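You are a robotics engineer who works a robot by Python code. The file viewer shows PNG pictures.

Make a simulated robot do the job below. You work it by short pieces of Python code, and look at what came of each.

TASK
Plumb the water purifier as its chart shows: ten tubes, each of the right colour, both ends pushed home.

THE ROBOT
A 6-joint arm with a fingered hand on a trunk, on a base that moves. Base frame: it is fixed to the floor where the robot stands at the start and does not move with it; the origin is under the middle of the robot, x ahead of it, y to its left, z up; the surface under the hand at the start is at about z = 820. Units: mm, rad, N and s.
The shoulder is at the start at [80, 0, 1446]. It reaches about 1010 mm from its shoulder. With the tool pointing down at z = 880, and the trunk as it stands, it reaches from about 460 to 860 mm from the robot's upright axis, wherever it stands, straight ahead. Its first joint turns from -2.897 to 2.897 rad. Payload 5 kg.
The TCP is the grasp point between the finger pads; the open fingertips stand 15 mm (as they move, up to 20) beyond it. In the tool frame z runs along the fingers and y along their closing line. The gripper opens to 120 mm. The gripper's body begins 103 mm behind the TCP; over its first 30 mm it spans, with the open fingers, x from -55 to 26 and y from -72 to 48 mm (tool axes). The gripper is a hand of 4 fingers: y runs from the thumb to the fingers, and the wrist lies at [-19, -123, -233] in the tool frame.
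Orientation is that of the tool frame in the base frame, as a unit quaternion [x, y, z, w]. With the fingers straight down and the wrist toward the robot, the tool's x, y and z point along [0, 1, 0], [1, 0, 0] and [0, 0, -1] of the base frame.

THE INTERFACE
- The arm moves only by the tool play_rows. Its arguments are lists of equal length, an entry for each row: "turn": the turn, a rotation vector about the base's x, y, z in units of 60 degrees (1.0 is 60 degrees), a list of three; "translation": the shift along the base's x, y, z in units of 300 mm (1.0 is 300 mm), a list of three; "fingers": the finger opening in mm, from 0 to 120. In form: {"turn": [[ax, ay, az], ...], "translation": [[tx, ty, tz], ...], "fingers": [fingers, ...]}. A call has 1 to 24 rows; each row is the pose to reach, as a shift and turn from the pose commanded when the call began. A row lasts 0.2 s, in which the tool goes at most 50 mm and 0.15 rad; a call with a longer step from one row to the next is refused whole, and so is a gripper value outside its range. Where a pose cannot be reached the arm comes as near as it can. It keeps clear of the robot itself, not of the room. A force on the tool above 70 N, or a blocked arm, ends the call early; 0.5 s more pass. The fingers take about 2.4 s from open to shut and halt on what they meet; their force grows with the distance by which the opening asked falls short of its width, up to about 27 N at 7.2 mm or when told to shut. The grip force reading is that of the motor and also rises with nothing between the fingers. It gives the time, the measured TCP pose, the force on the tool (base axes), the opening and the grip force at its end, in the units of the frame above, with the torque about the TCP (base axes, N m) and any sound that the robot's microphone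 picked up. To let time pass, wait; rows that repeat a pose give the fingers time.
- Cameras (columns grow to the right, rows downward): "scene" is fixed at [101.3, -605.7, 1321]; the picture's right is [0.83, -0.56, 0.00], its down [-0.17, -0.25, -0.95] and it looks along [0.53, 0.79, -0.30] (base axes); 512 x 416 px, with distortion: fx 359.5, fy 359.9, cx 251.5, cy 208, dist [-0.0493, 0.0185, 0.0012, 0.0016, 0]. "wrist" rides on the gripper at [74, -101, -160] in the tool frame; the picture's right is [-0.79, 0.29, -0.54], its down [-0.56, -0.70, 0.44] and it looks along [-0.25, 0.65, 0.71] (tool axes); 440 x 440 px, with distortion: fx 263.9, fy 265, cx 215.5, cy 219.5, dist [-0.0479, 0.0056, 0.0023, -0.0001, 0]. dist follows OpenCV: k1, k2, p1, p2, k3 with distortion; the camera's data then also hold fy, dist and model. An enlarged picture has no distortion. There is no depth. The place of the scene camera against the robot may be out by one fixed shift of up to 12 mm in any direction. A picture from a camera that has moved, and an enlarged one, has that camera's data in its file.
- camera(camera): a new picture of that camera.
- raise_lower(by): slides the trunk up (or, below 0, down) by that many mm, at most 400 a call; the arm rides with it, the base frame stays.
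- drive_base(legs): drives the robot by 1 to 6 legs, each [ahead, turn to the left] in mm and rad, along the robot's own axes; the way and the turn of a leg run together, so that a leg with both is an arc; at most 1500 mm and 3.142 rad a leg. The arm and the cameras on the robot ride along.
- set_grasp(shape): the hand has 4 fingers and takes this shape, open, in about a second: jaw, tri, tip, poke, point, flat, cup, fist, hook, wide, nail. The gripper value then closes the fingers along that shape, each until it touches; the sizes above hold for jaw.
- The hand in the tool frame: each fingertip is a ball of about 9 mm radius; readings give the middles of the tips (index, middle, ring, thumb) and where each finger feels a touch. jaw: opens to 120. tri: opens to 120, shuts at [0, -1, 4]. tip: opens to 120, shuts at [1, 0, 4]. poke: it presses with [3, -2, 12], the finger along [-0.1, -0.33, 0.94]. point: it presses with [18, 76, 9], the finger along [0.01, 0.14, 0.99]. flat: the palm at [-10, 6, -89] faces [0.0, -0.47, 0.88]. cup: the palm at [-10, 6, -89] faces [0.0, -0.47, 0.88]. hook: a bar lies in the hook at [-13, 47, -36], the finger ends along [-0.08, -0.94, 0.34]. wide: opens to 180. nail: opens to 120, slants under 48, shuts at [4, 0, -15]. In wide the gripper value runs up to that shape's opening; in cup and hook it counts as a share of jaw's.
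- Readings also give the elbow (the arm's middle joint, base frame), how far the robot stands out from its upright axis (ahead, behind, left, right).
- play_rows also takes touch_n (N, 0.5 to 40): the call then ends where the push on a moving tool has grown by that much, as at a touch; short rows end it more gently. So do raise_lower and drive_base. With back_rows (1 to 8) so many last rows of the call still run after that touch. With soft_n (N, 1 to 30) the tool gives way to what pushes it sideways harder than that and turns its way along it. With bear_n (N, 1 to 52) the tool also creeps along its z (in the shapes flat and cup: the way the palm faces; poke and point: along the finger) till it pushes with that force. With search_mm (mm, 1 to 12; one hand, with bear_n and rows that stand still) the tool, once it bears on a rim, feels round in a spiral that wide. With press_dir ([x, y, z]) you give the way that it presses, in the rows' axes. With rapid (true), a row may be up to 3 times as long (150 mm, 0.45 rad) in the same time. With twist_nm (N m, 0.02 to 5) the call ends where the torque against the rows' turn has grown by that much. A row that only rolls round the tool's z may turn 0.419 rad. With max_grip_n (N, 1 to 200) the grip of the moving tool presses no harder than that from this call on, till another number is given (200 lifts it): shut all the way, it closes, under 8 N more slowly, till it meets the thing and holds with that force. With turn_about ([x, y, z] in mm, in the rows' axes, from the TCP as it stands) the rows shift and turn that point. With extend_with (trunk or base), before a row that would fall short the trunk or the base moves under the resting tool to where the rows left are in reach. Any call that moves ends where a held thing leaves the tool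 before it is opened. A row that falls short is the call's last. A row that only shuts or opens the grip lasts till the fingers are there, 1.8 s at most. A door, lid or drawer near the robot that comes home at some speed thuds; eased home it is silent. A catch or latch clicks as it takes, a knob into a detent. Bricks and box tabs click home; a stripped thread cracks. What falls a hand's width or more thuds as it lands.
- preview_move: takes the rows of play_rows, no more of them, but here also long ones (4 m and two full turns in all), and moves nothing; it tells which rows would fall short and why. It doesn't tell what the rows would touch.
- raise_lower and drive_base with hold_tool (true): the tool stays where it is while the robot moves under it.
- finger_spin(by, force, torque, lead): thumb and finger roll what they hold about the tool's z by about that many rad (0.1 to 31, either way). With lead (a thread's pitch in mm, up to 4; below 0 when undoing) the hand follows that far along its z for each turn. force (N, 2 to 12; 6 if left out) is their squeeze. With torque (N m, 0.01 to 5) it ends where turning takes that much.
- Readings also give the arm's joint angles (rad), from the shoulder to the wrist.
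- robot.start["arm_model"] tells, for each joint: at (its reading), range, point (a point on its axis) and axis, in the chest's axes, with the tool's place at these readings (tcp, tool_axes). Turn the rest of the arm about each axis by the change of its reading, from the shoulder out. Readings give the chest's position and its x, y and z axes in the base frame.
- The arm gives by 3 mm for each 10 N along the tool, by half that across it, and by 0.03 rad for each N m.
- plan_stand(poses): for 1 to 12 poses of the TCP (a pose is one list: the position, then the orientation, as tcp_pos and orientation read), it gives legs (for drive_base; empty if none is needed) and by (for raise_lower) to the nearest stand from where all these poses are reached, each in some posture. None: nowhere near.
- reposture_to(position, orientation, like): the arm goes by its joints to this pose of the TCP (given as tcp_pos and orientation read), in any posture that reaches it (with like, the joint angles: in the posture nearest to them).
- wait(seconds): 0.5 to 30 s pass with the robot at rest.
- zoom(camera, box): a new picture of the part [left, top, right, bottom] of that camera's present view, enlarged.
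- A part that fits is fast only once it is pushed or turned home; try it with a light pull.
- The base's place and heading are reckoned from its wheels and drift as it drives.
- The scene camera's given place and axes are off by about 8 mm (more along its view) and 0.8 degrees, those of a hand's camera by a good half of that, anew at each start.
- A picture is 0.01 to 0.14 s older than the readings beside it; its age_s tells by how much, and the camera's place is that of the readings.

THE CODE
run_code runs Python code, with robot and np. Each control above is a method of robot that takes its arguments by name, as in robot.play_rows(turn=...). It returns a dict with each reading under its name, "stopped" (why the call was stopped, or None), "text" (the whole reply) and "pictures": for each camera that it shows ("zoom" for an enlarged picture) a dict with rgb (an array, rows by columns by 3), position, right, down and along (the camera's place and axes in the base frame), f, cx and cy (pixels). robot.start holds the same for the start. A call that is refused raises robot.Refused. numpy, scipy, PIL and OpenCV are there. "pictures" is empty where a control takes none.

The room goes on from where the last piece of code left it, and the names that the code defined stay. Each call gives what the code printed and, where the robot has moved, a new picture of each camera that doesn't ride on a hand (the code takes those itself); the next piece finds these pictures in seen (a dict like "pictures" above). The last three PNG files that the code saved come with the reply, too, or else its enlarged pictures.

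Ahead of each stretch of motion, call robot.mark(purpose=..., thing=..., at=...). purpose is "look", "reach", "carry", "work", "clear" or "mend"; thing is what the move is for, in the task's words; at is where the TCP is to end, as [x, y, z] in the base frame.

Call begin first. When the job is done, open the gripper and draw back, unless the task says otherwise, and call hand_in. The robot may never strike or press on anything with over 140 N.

Request:
begin()

```text
The code runs in /workdir/runs/start0.
time: 0.0
tcp_pos: [565.1, 438.7, 978.1]
orientation: [0.707, 0.708, 0.0, 0.0]
wrist_force: [0.0, 0.3, 0.5]
ft_torque: [0.0, -0.01, 0.01]
finger_gap: 119.5
grasp_force: 0.0
shape: jaw
fingertips: [[8.4, 67.8, 3.5], [-14.0, 69.2, 5.0], [-36.3, 69.6, 1.1], [0.1, -69.2, 2.1]]
joint angles: [-0.86, 0.496, 0.0, 1.497, -0.475, -1.541, 0.763]
elbow: [226.9, 173.2, 1107.8]
trunk travel left (down, up): [-725.0, 115.0]
robot x, y, heading: [-0.5, 0.0, -0.003]
stands out: [656.0, 296.0, 530.0, 338.0]
chest position: [0.9, -0.3, 1445.1]
chest axes: [[1.0, 0.0, -0.0001], [0.0, 1.0, -0.0001], [0.0001, 0.0001, 1.0]]
at 0 s; pictures: scene
```

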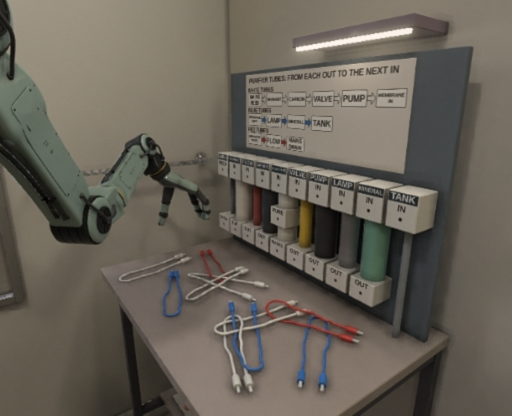

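```python
import os
from PIL import Image
print(robot.start.keys())
print(robot.start['arm_model'])
print({k:v for k,v in robot.start['pictures']['scene'].items() if k!='rgb'})
def save(p,name,scale=1):
    im=Image.fromarray(np.asarray(p['rgb']).astype('uint8'))
    if scale!=1: im=im.resize((int(im.width*scale),int(im.height*scale)),Image.LANCZOS)
    im.save(name)
z=robot.zoom(camera='scene',box=[235,50,425,180]); save(z['pictures']['zoom'],'z1.png')
print({k:v for k,v in z['pictures']['zoom'].items() if k!='rgb'}, z['pictures']['zoom']['rgb'].shape)
z=robot.zoom(camera='scene',box=[210,140,330,270]); save(z['pictures']['zoom'],'z2.png')
z=robot.zoom(camera='scene',box=[300,160,450,320]); save(z['pictures']['zoom'],'z3.png')
```

```text
dict_keys(['stopped', 'text', 'time', 'tcp_pos', 'orientation', 'wrist_force', 'ft_torque', 'finger_gap', 'grasp_force', 'shape', 'fingertips', 'joint angles', 'elbow', 'trunk travel left (down, up)', 'robot x, y, heading', 'stands out', 'chest position', 'chest axes', 'pictures', 'arm_model'])
{'at': [-0.86045, 0.49655, 0.0, 1.49767, -0.47386, -1.54113, 0.76358], 'range': [[-2.86234, 2.86234], [-1.15192, 2.16421], [0.0, 0.0], [0.03491, 2.56563], [-2.86234, 2.86234], [-2.00713, 2.00713], [-3.00197, 3.00197]], 'point': [[79.9, -0.2, 105.1], [79.9, -0.2, 0.1], [117.8, 43.9, -107.3], [228.6, 172.7, -339.4], [303.6, 259.9, -330.0], [441.0, 419.6, -235.0], [483.1, 419.7, -290.9]], 'axis': [[0.0001, 0.0001, -1.0], [0.7582, -0.6521, 0.0], [0.0, 0.0, 0.0], [0.7582, -0.6521, 0.0], [0.5945, 0.6911, 0.411], [0.5523, -0.7224, 0.416], [0.6019, 0.0002, -0.7986]], 'slides': [False, False, False, False, False, False, False], 'tcp': [563.9, 439.2, -468.0], 'tool_axes': [[-0.0001, 1.0, 0.0002], [1.0, 0.0001, 0.0001], [0.0001, 0.0002, -1.0]]}
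{'position': array([ 101.3, -605.7, 1321. ]), 'right': array([ 0.8282, -0.5604,  0.    ]), 'down': array([-0.167 , -0.2468, -0.9546]), 'along': array([ 0.5349,  0.7906, -0.298 ]), 'f': 359.5, 'cx': 251.5, 'cy': 208.0, 'fy': 359.9, 'dist': array([-0.0493,  0.0185,  0.0012,  0.0016,  0.    ]), 'model': 'radial', 'age_s': 0.033}
{'position': array([ 101.3, -605.7, 1321. ]), 'right': array([ 0.8282, -0.5604,  0.    ]), 'down': array([-0.167 , -0.2468, -0.9546]), 'along': array([ 0.5349,  0.7906, -0.298 ]), 'f': 953.3, 'cx': 44.3, 'cy': 458.2, 'age_s': 0.033} (416, 512, 3)
at 0 s; pictures: z1.png, z2.png, z3.png
```

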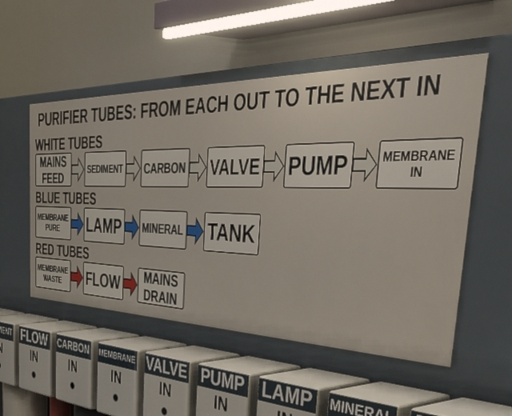

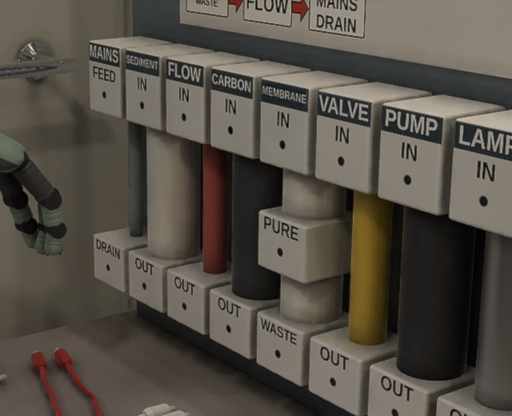

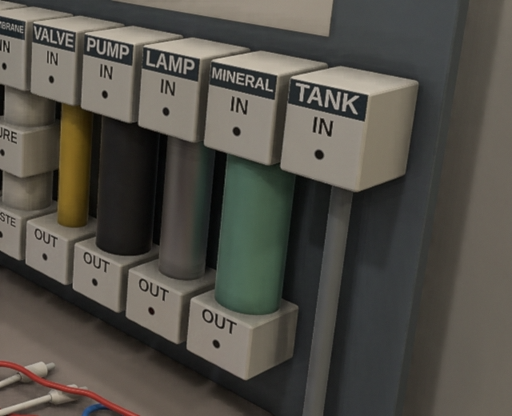

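```python
z=robot.zoom(camera='scene',box=[105,225,275,335]); save(z['pictures']['zoom'],'z1.png',2)
z=robot.zoom(camera='scene',box=[200,275,380,405]); save(z['pictures']['zoom'],'z2.png',2)
w=robot.camera(camera='wrist'); save(w['pictures']['wrist'],'z3.png',2)
print({k:v for k,v in w['pictures']['wrist'].items() if k!='rgb'})
```

```text
{'position': array([ 462.3,  514. , 1138.9]), 'right': array([ 0.2887, -0.7885,  0.5431]), 'down': array([-0.7   , -0.5608, -0.4421]), 'along': array([ 0.6531, -0.2526, -0.7139]), 'f': 263.9, 'cx': 215.5, 'cy': 219.5, 'fy': 265.0, 'dist': array([-0.0479,  0.0056,  0.0023, -0.0001,  0.    ]), 'model': 'radial', 'age_s': 0.047}
at 0 s; pictures: z1.png, z2.png, z3.png
```

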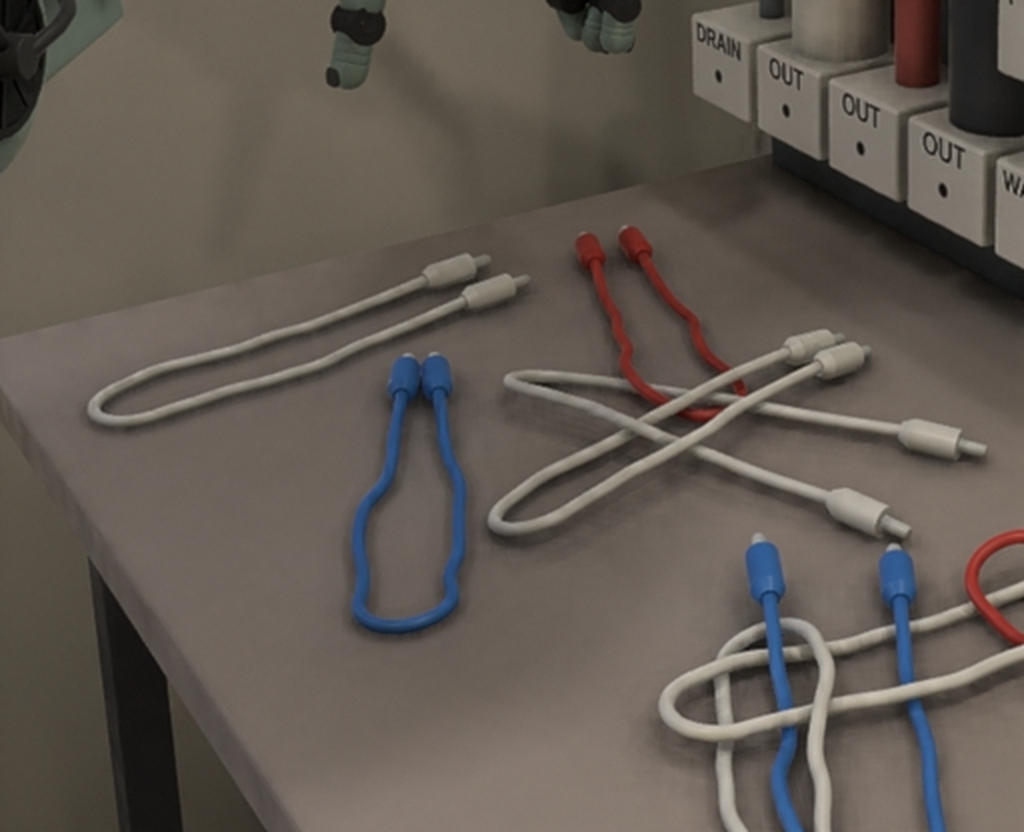

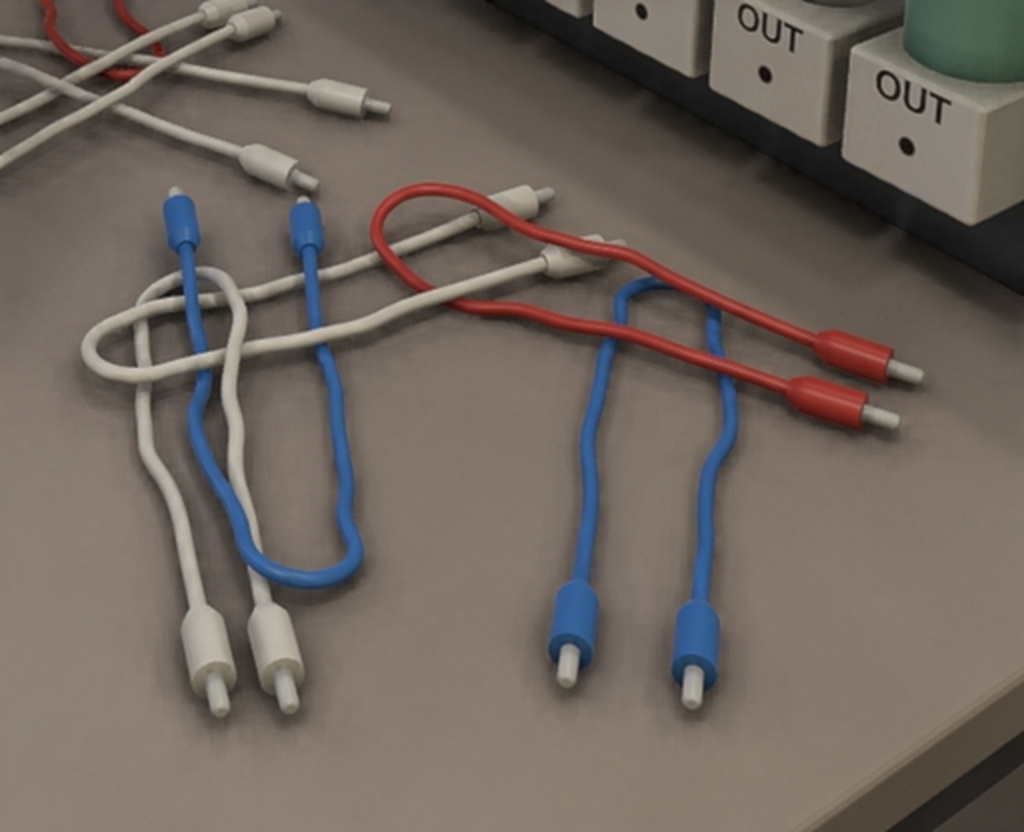

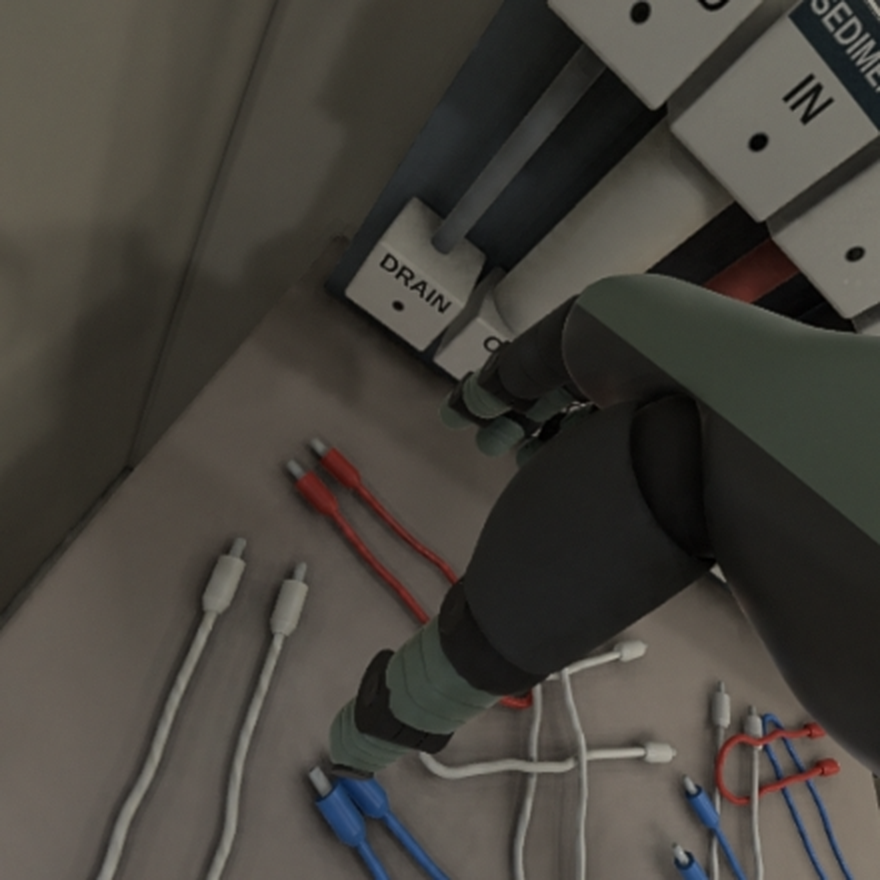

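```python
import cv2
from scipy.spatial.transform import Rotation as Rot
np.set_printoptions(precision=2,suppress=True,linewidth=150)
def Kd(p):
    K=np.array([[p['f'],0,p['cx']],[0,p.get('fy',p['f']),p['cy']],[0,0,1.]])
    d=np.array(p.get('dist',np.zeros(5)),float)
    return K,d
def camR(p):
    M=np.array([p['right'],p['down'],p['along']],float).T
    U,_,Vt=np.linalg.svd(M); return U@Vt
def ray(p,uv):
    K,d=Kd(p)
    n=cv2.undistortPoints(np.array([[uv]],float),K,d)[0,0]
    v=camR(p)@np.array([n[0],n[1],1.]); return np.array(p['position'],float),v/np.linalg.norm(v)
def proj(p,X):
    K,d=Kd(p); X=np.atleast_2d(np.array(X,float))
    c=(X-np.array(p['position']))@camR(p)
    return cv2.projectPoints(c,np.zeros(3),np.zeros(3),K,d)[0][:,0,:].squeeze()
def onplane(p,uv,ax,val):
    o,v=ray(p,uv); return o+v*(val-o[ax])/v[ax]
def tri(rays):
    A=np.zeros((3,3));b=np.zeros(3)
    for o,v in rays:
        P=np.eye(3)-np.outer(v,v);A+=P;b+=P@o
    X=np.linalg.solve(A,b)
    return X,[float(np.linalg.norm(np.cross(X-o,v))) for o,v in rays]
def zoom(cam,box): return robot.zoom(camera=cam,box=[int(b) for b in box])['pictures']['zoom']
def darkspots(p,amin=10,amax=600,thr=0.5):
    g=cv2.cvtColor(np.asarray(p['rgb']).astype('uint8'),cv2.COLOR_RGB2GRAY).astype(float)
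    bg=cv2.medianBlur(g.astype('uint8'),41).astype(float)
    m=((g<thr*bg)&(bg>70)).astype('uint8')
    n,l,st,c=cv2.connectedComponentsWithStats(m)
    out=[]
    for i in range(1,n):
        x,y,w,h,a=st[i]
        if amin<=a<=amax and a>0.65*w*h and 0.45<w/h<2.2:
            ys,xs=np.mgrid[max(y-3,0):min(y+h+3,g.shape[0]),max(x-3,0):min(x+w+3,g.shape[1])]
            W=np.clip(0.85*bg[ys,xs]-g[ys,xs],0,None)
            out.append((float((W*xs).sum()/W.sum()),float((W*ys).sum()/W.sum()),int(w),int(h)))
    return out
S0=robot.camera(camera='scene')['pictures']['scene']; W0=w['pictures']['wrist']
zs=[]
for b in ([212,150,297,219],[212,200,297,269],[280,165,365,234],[270,230,355,299],[340,180,425,249],[320,250,405,319]):
    z=zoom('scene',b); zs.append(z); print(b,[np.round(s,1).tolist() for s in darkspots(z)])
im=np.vstack([np.hstack([z['rgb'] for z in zs[0::2]]),np.hstack([z['rgb'] for z in zs[1::2]])])
Image.fromarray(im.astype('uint8')).save('z1.png')
```

```text
[212, 150, 297, 219] [[63.7, 117.7, 6.0, 13.0], [134.8, 137.7, 7.0, 14.0], [213.6, 159.7, 8.0, 14.0], [301.2, 184.3, 9.0, 15.0], [399.0, 211.8, 11.0, 16.0], [507.9, 242.4, 8.0, 17.0], [394.2, 411.4, 10.0, 9.0]]
[212, 200, 297, 269] [[394.0, 112.6, 10.0, 16.0], [70.3, 141.8, 6.0, 12.0], [138.5, 176.6, 6.0, 12.0], [213.9, 214.9, 7.0, 13.0], [297.2, 257.2, 8.0, 14.0], [389.8, 304.3, 10.0, 15.0], [509.7, 308.4, 3.0, 4.0], [493.5, 357.0, 10.0, 16.0]]
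[280, 165, 365, 234] [[99.6, 152.8, 12.0, 17.0], [224.2, 187.8, 13.0, 18.0], [93.8, 200.3, 5.0, 3.0], [366.8, 227.8, 15.0, 19.0]]
[270, 230, 355, 299] [[40.4, 123.6, 10.0, 14.0], [143.9, 176.1, 11.0, 15.0], [260.2, 235.2, 12.0, 17.0], [392.4, 302.4, 14.0, 18.0]]
[340, 180, 425, 249] [[6.4, 138.5, 14.0, 19.0], [169.4, 184.2, 18.0, 21.0], [360.2, 237.7, 21.0, 22.0]]
[320, 250, 405, 319] [[91.7, 181.0, 14.0, 17.0], [241.4, 257.1, 16.0, 19.0]]
at 0 s; pictures: z1.png
```

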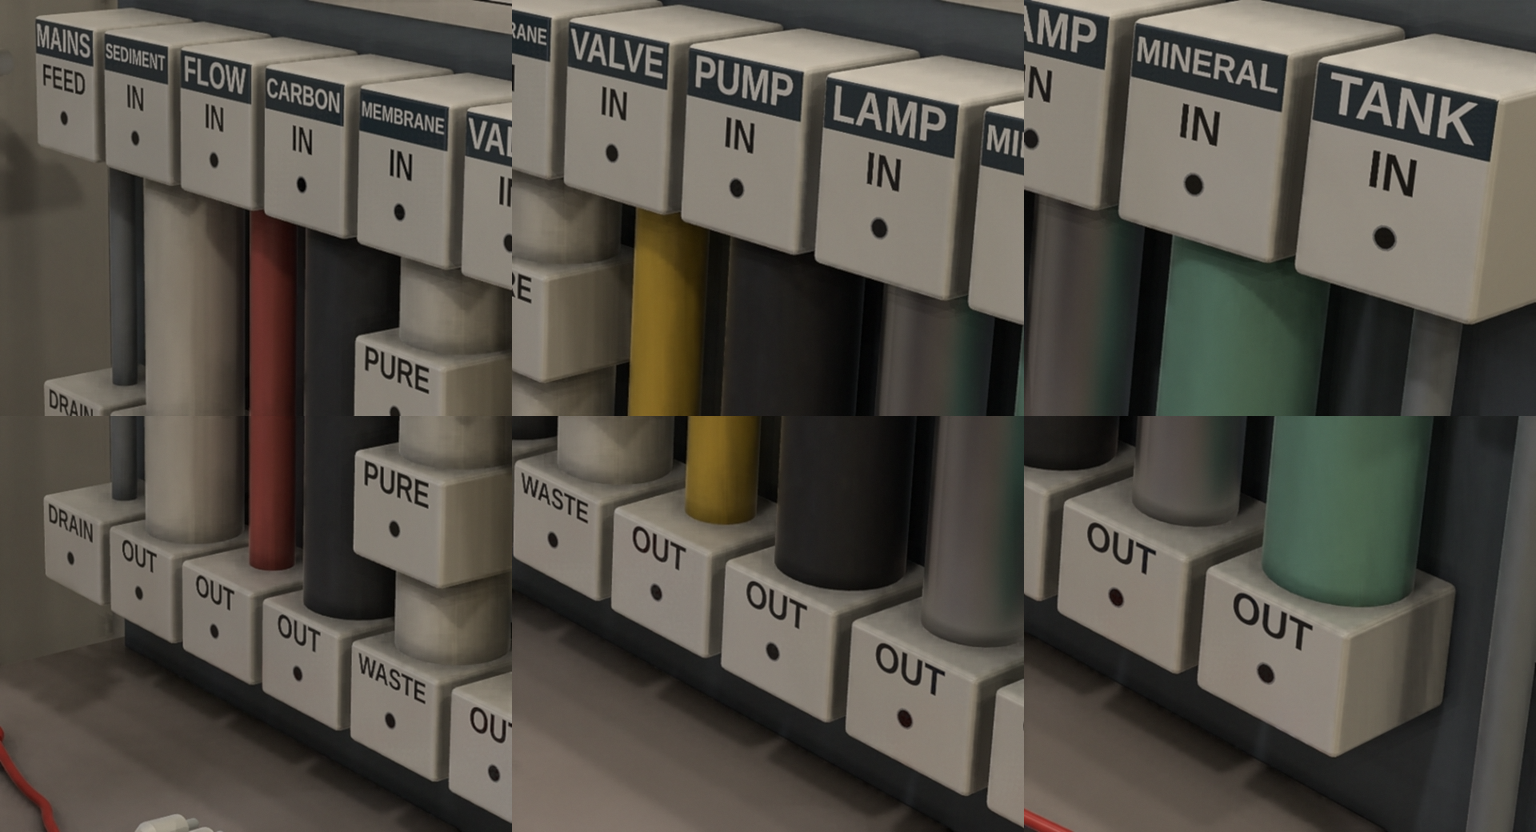

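```python
sp={'U0':(0,63.7,117.7),'U1':(0,134.8,137.7),'U2':(0,213.6,159.7),'U3':(0,301.2,184.3),'U4':(0,399.0,211.8),
'M4':(1,394.0,112.6),'L0':(1,70.3,141.8),'L1':(1,138.5,176.6),'L2':(1,213.9,214.9),'L3':(1,297.2,257.2),'L4':(1,389.8,304.3),
'U5':(2,99.6,152.8),'U6':(2,224.2,187.8),'U7':(2,366.8,227.8),'L5':(3,143.9,176.1),'L6':(3,260.2,235.2),'L7':(3,392.4,302.4),
'U8':(4,169.4,184.2),'U9':(4,360.2,237.7),'L8':(5,241.4,257.1)}
sray={k:ray(zs[i],(u,v)) for k,(i,u,v) in sp.items()}
wz=[zoom('wrist',b) for b in ([290,0,440,150],[150,90,260,200],[80,200,200,320],[130,360,210,440],[290,300,430,440])]
for z in wz[:2]: print(z['rgb'].shape,[np.round(s,1).tolist() for s in darkspots(z,amax=1200)])
im=np.vstack([np.hstack([z['rgb'] for z in wz[:3]]),np.hstack([z['rgb'] for z in wz[3:]]+[wz[0]['rgb']*0])])
Image.fromarray(im.astype('uint8')).save('z1.png')
for k,uv in {'U0':(320,6),'U1':(379,71),'U2':(427.5,127),'L0':(199,153)}.items():
    print(k,tri([sray[k],ray(W0,uv)]))
```

```text
(440, 440, 3) [[162.5, 0.8, 6.0, 3.0], [90.1, 34.6, 27.0, 32.0], [250.7, 216.8, 27.0, 25.0], [437.7, 330.7, 4.0, 6.0], [385.1, 369.5, 27.0, 20.0]]
(440, 440, 3) [[196.5, 254.0, 21.0, 19.0]]
U0 (array([ 718.88,  490.19, 1094.98]), [22.176429868587302, 22.176429868587913])
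U1 (array([ 724.91,  418.49, 1094.52]), [22.00911430621172, 22.009114306211803])
U2 (array([ 729.79,  344.27, 1094.37]), [21.670055059949156, 21.670055059948986])
L0 (array([736.5 , 492.52, 889.55]), [26.997213395706748, 26.99721339570686])
at 0 s; pictures: z1.png
```

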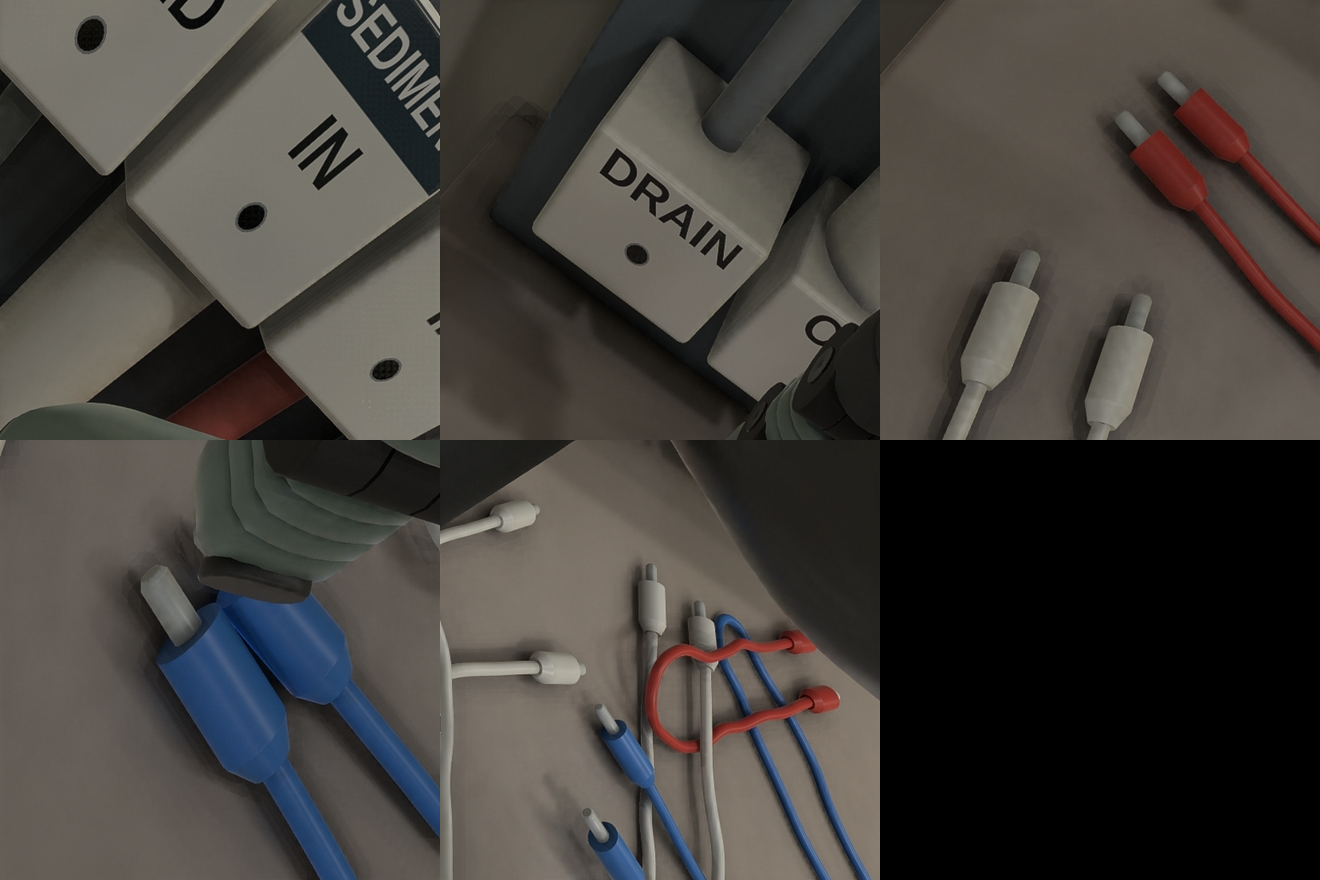

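```python
from PIL import ImageDraw
def grid(p,scale=2,step=50,pts=None):
    im=Image.fromarray(np.asarray(p['rgb']).astype('uint8'))
    im=im.resize((im.width*scale,im.height*scale),Image.BICUBIC); d=ImageDraw.Draw(im)
    if step:
        for x in range(0,im.width//scale,step):
            d.line([(x*scale+scale/2-.5,0),(x*scale+scale/2-.5,8)],fill=(255,255,0)); d.text((x*scale+2,8),str(x),fill=(255,255,0))
        for y in range(0,im.height//scale,step):
            d.line([(0,y*scale+scale/2-.5),(8,y*scale+scale/2-.5)],fill=(255,255,0)); d.text((10,y*scale),str(y),fill=(255,255,0))
    if pts is not None:
        for u,v in np.atleast_2d(pts):
            x,y=(u+.5)*scale-.5,(v+.5)*scale-.5
            d.line([(x-5,y),(x+5,y)],fill=(0,255,0)); d.line([(x,y-5),(x,y+5)],fill=(0,255,0))
    return im
st=robot.start
R0=Rot.from_quat(st['orientation']).as_matrix()
tipsW=np.array(st['tcp_pos'])+np.array(st['fingertips'])@R0.T
zh=zoom('scene',[145,170,230,239]); grid(zh,2,50,proj(zh,tipsW)).save('z1.png')
za=zoom('scene',[160,235,245,304]); grid(za,2).save('z2.png')
zb=zoom('scene',[222,262,322,343]); grid(zb,2).save('z3.png')
```

```text
at 0 s; pictures: z1.png, z2.png, z3.png
```

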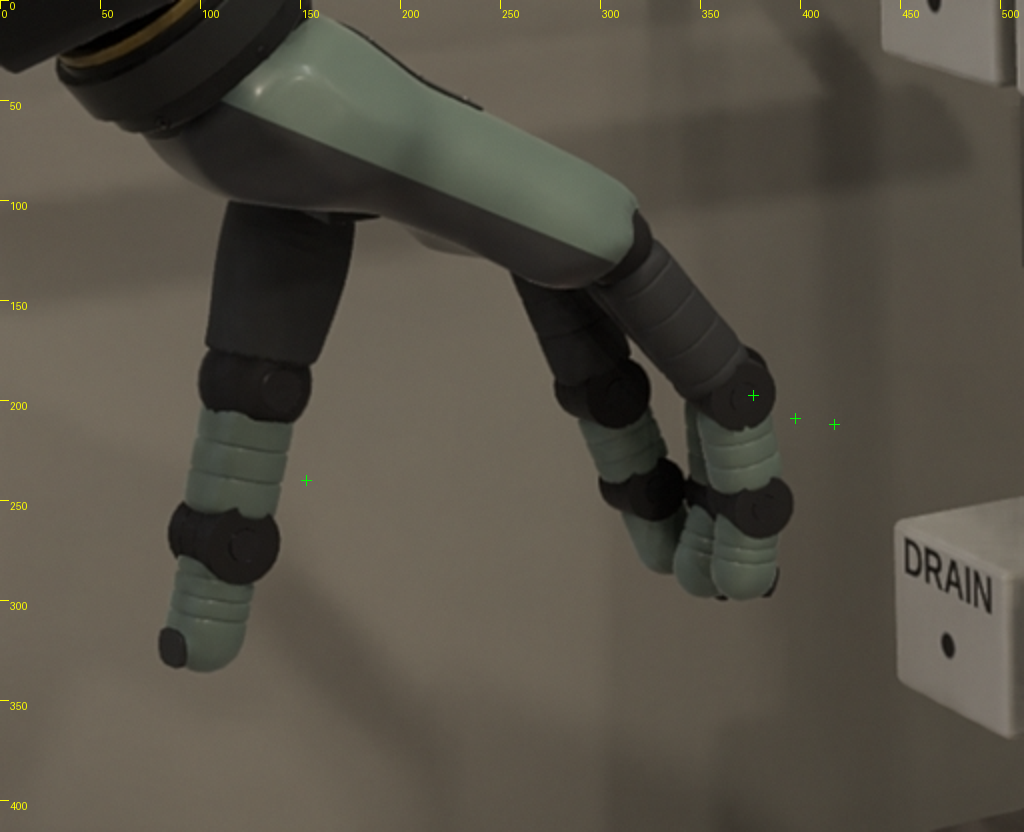

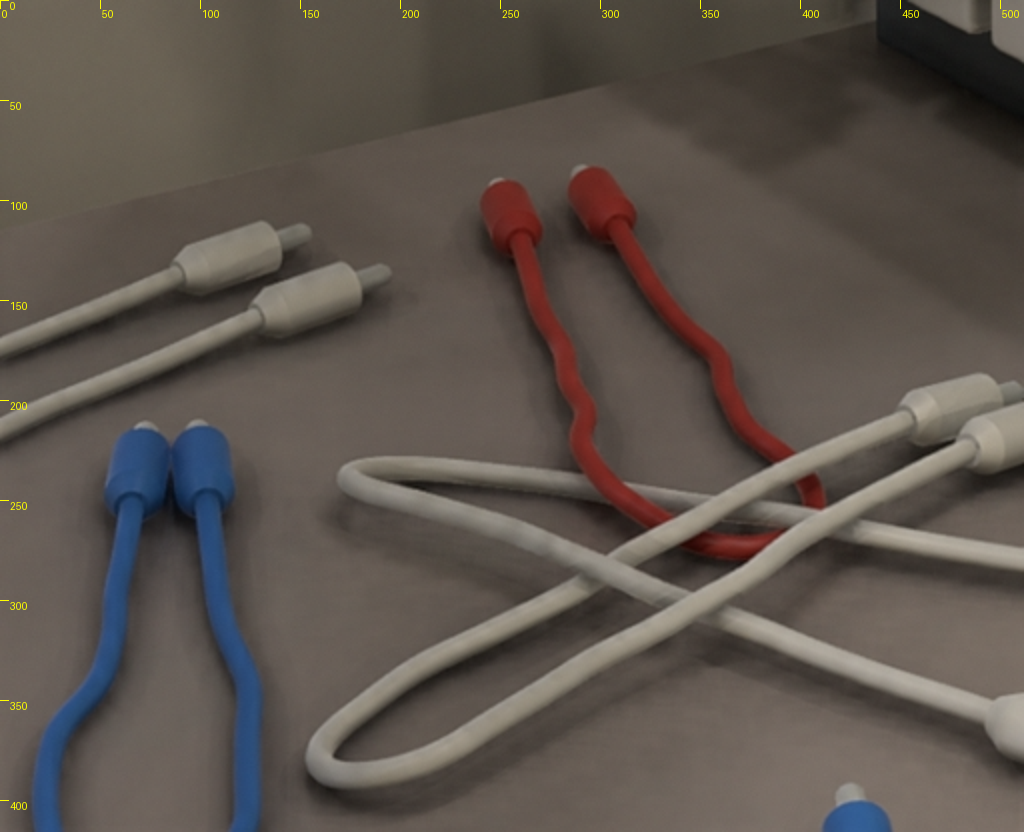

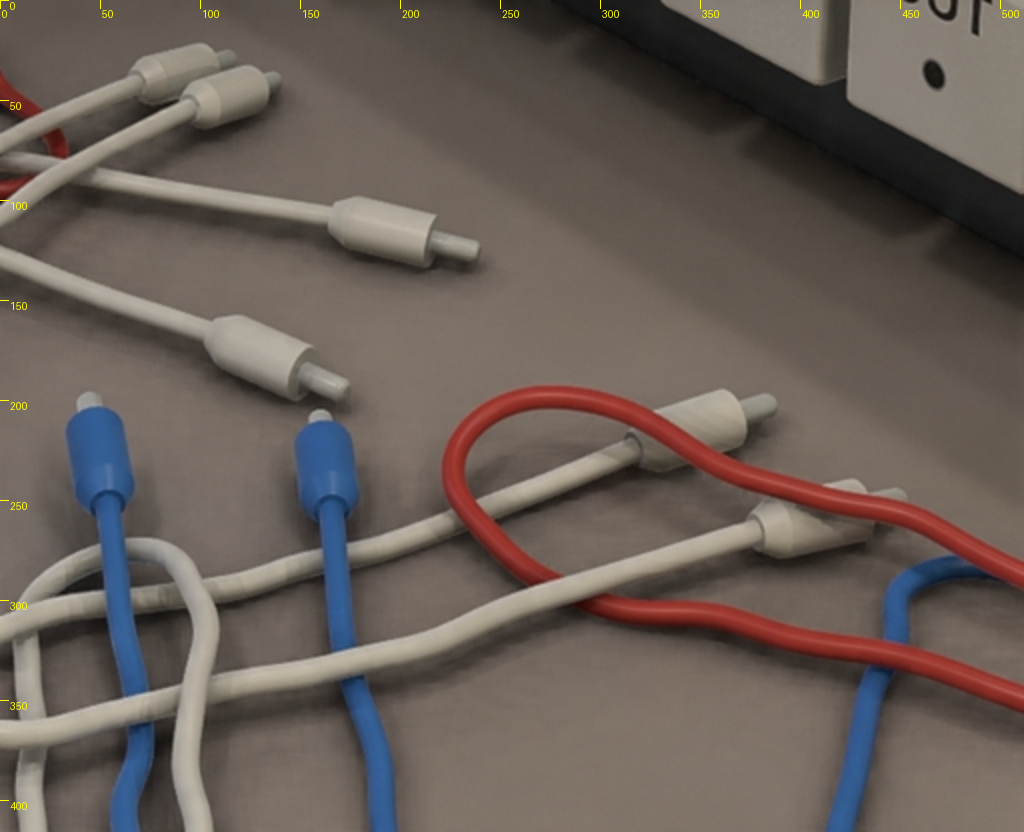

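```python
from scipy.optimize import least_squares
def withpose(p,pos,R):
    q=dict(p); q['position']=np.array(pos); q['right'],q['down'],q['along']=R[:,0],R[:,1],R[:,2]; return q
def corr(p,c):
    # c: 3 shift (camera axes, mm), 3 rot (camera axes, rad)
    R=camR(p); return withpose(p,np.array(p['position'])+R@c[:3],R@Rot.from_rotvec(c[3:]).as_matrix())
def portpos(b,k):
    x0,y0,yaw,pitch,zU,zL,zM=b; i=int(k[1:])-4.5
    return np.array([x0+np.sin(yaw)*pitch*i,y0-np.cos(yaw)*pitch*i,{'U':zU,'L':zL,'M':zM}[k[0]]])
OBS=[] # (cam, pic, uv, kind, key, sigma_px)
for k,(i,u,v) in sp.items(): OBS.append(('s',zs[i],(u,v),'port',k,0.7))
for k,(i,uv) in {'U0':(0,(90.1,34.6)),'U1':(0,(250.7,216.8)),'U2':(0,(385.1,369.5)),'L0':(1,(196.5,254.0))}.items(): OBS.append(('w',wz[i],uv,'port',k,1.0))
for X,uv in zip(tipsW,[(328,271),(353,283),(371,284),(102,317)]): OBS.append(('s',zh,uv,'fix',X,3))
pairs=[((za,(154,116)),(wz[2],(149,253))),((za,(194,136)),(wz[2],(263,296))),((za,(88,138)),(wz[2],(97,385))),((za,(129,160)),(wz[2],(222,427))),
((za,(260,120)),(wz[2],(320,205))),((za,(309,112)),(wz[2],(363,156))),((za,(65,251)),(wz[3],(272,332))),((za,(104,249)),(wz[3],(338,252))),
((zb,(387,202)),(wz[4],(211,125))),((zb,(452,247)),(wz[4],(259,161))),((zb,(166,253)),(wz[4],(209,345))),((zb,(166,108)),(wz[4],(60,82))),((zb,(104,167)),(wz[4],(95,227)))]
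FREE=[]
for j,(a,b) in enumerate(pairs):
    OBS.append(('s',a[0],a[1],'free',j,2.5)); OBS.append(('w',b[0],b[1],'free',j,2.5)); FREE.append(onplane(b[0],b[1],2,829)[:2])
def BA(x0=None,extra=None,verbose=True):
    global CS,CW,B,ZP,XBA
    def res(x):
        cs,cw,b,zp=x[:6],x[6:12],x[12:19],x[19]; fr=x[20:].reshape(-1,2)
        r=[cs[:3]/15,cs[3:]/0.02,cw[:3]/4,cw[3:]/0.008,[(zp-829)/5]]
        for cam,p,uv,kind,key,s in OBS:
            X=portpos(b,key) if kind=='port' else key if kind=='fix' else np.r_[fr[key],zp]
            r.append((proj(corr(p,cs if cam=='s' else cw),X)-uv)/s)
        if extra: r.append(extra(cs,cw,b,zp))
        return np.concatenate(r)
    if x0 is None: x0=np.r_[np.zeros(12),720,150,0,72,1100,890,990,829,np.ravel(FREE)]
    s=least_squares(res,x0,x_scale='jac',loss='soft_l1'); XBA=s.x
    CS,CW,B,ZP=s.x[:6],s.x[6:12],s.x[12:19],s.x[19]
    if verbose:
        sd=np.sqrt(np.diag(np.linalg.inv(s.jac.T@s.jac)))
        print('cost',s.cost,len(s.fun)); print('CS',CS[:3],np.degrees(CS[3:]),'sd',sd[:3]);print('CW',CW[:3],np.degrees(CW[3:]),'sd',sd[6:9],np.degrees(sd[9:12]));print('B',B,np.degrees(B[2]),'sd',sd[12:19]);print('ZP',ZP,sd[19])
    return s
s=BA(); print(s.fun[13:].reshape(-1,2).T)
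```

```text
cost 10.106251587680124 121
CS [ 11.89 -15.41   5.64] [1.22 0.63 0.11] sd [ 8.83  1.47 10.48]
CW [-0.66  1.72  1.66] [-0.2   0.16  0.02] sd [3.17 3.01 2.17] [0.29 0.24 0.3 ]
B [ 752.78  139.81    0.01   77.76 1111.68  910.04 1010.89] 0.43796782590967925 sd [3.78 4.2  0.01 0.72 1.7  1.78 1.5 ]
ZP 827.2700420270147 2.309819953546295
[[ 0.25  0.22 -0.04 -0.27 -0.23  0.26  0.05  0.25  0.04  0.02  0.12 -0.23 -0.11  0.04 -0.41 -0.2  -0.14  0.04  0.26  0.22  0.17 -0.1  -0.03 -0.08
   0.73 -0.69 -0.26  0.32 -0.54  0.27 -0.29  0.19  0.31 -0.06 -0.31  0.22  0.03 -0.03 -0.14  0.07 -0.21  0.02 -0.64  0.12 -0.01  0.48 -0.03  0.73
   0.09 -1.    0.51 -1.77  0.64 -0.95]
 [ 0.22  0.09  0.13 -0.02 -0.15  0.01  0.11  0.   -0.09 -0.06 -0.08  0.11  0.01 -0.02 -0.09  0.01 -0.01  0.08  0.07 -0.17 -0.16 -0.21 -0.14  0.62
  -0.   -0.01  0.72 -0.31 -0.56 -0.06 -0.45 -0.01 -0.72  0.2  -0.93  0.04  0.08 -0.01  0.27 -0.13  0.29 -0.08  0.42 -0.18 -0.9   0.21 -0.93  0.18
   2.2  -0.16  1.    0.14  0.07  0.4 ]]
at 0 s; pictures: none, as the robot has not moved
```

```python
def SC(p): return corr(p,CS)
def WC(p): return corr(p,CW)
def topview(pics,xr=(280,800),yr=(-330,620),z=827,s=1.6,lab=True):
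    # image: up=+x, left=+y
    xs=np.arange(xr[1],xr[0],-1/s); ys=np.arange(yr[1],yr[0],-1/s)
    X,Y=np.meshgrid(xs,ys,indexing='ij'); P=np.stack([X.ravel(),Y.ravel(),np.full(X.size,float(z))],1)
    out=np.zeros(X.shape+(3,),'uint8')
    for p in pics:
        K,d=Kd(p); c=(P-np.array(p['position']))@camR(p)
        a=c[:,0]/c[:,2]; b=c[:,1]/c[:,2]; r2=a*a+b*b; k=1+d[0]*r2+d[1]*r2*r2
        u=K[0,0]*(a*k+2*d[2]*a*b+d[3]*(r2+2*a*a))+K[0,2]; v=K[1,1]*(b*k+d[2]*(r2+2*b*b)+2*d[3]*a*b)+K[1,2]
        img=np.asarray(p['rgb']).astype('uint8'); h,w_=img.shape[:2]
        ok=((c[:,2]>0)&(u>0)&(u<w_-1)&(v>0)&(v<h-1)).reshape(X.shape)
        r=cv2.remap(img,u.reshape(X.shape).astype('float32'),v.reshape(X.shape).astype('float32'),cv2.INTER_CUBIC)
        out[ok]=r[ok]
    im=Image.fromarray(np.clip(out*1.25,0,255).astype('uint8')); dr=ImageDraw.Draw(im)
    if lab:
        st_=50 if s<3 else 10
        for x in range(int(np.ceil(xr[0]/st_))*st_,int(xr[1]),st_):
            dr.text((2,(xr[1]-x)*s-5),str(x),fill=(255,255,0))
            for y in range(int(np.ceil(yr[0]/st_))*st_,int(yr[1]),st_):
                px,py=(yr[1]-y)*s,(xr[1]-x)*s; dr.line([(px-2,py),(px+2,py)],fill=(255,255,0)); dr.line([(px,py-2),(px,py+2)],fill=(255,255,0))
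        for y in range(int(np.ceil(yr[0]/st_))*st_,int(yr[1]),st_): dr.text(((yr[1]-y)*s-8,2),str(y),fill=(255,255,0))
    return im
def tablepics():
    ps=[SC(robot.camera(camera='scene')['pictures']['scene'])]
    for b in ([95,225,215,322],[180,225,300,322],[140,300,270,406],[255,260,385,366],[250,320,368,416]): ps.append(SC(zoom('scene',b)))
    return ps
TP=tablepics(); topview(TP).save('z1.png')
```

```text
at 0 s; pictures: z1.png
```

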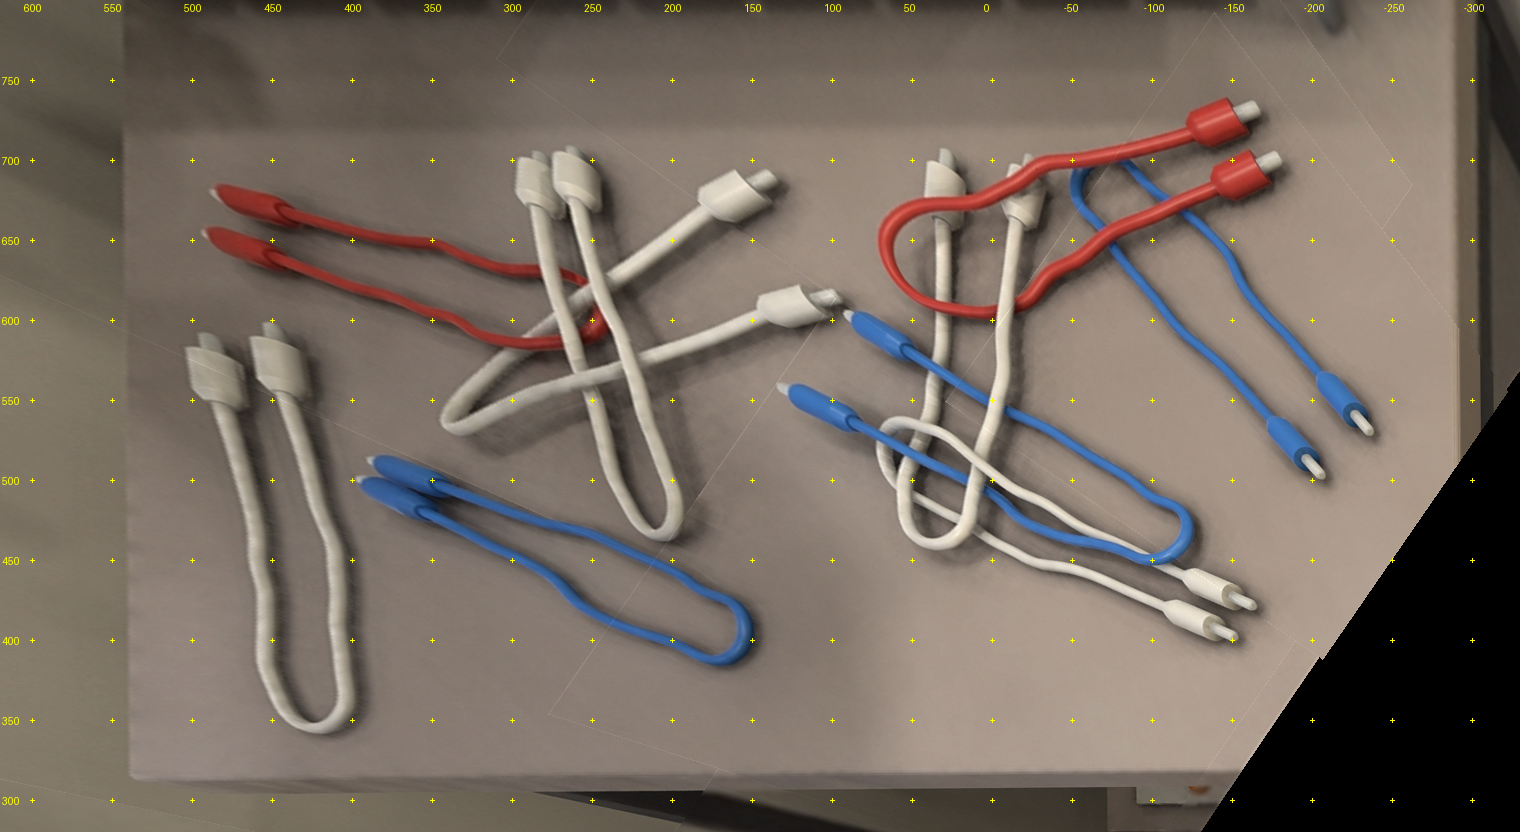

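```python
robot.mark(purpose='reach',thing='white tube plug',at=[565,485,829])
r=robot.set_grasp(shape='tip'); print(r['text'])
zh2=zoom('scene',[135,150,235,231]); R_=Rot.from_quat(r['orientation']).as_matrix()
grid(zh2,2,50,proj(SC(zh2),np.array(r['tcp_pos'])+np.array(r['fingertips'])@R_.T)).save('z1.png')
w1=robot.camera(camera='wrist')['pictures']['wrist']; grid(w1,2,50,proj(WC(w1),np.array(r['tcp_pos'])+np.array(r['fingertips'])@R_.T)).save('z2.png')
zh3=zoom('scene',[60,110,240,256]); grid(zh3,2).save('z3.png')
```

```text
time: 0.9
tcp_pos: [565.0, 438.7, 978.2]
orientation: [0.707, 0.708, 0.0, 0.0]
wrist_force: [0.1, -0.6, 0.5]
ft_torque: [0.01, -0.01, 0.05]
finger_gap: 115.9
grasp_force: 0.0
shape: tip
fingertips: [[0.0, 64.1, 5.4], [-12.6, -4.2, -50.4], [-32.4, -8.1, -62.5], [0.4, -69.9, 2.5]]
joint angles: [-0.86, 0.497, 0.0, 1.497, -0.475, -1.541, 0.764]
elbow: [226.9, 173.2, 1107.8]
trunk travel left (down, up): [-725.0, 115.0]
robot x, y, heading: [-0.5, 0.0, -0.003]
stands out: [640.0, 296.0, 530.0, 338.0]
chest position: [0.8, -0.3, 1445.1]
chest axes: [[1.0, 0.0, 0.0], [0.0, 1.0, -0.0001], [0.0, 0.0001, 1.0]]
at 1 s; pictures: scene, z1.png, z2.png, z3.png
```

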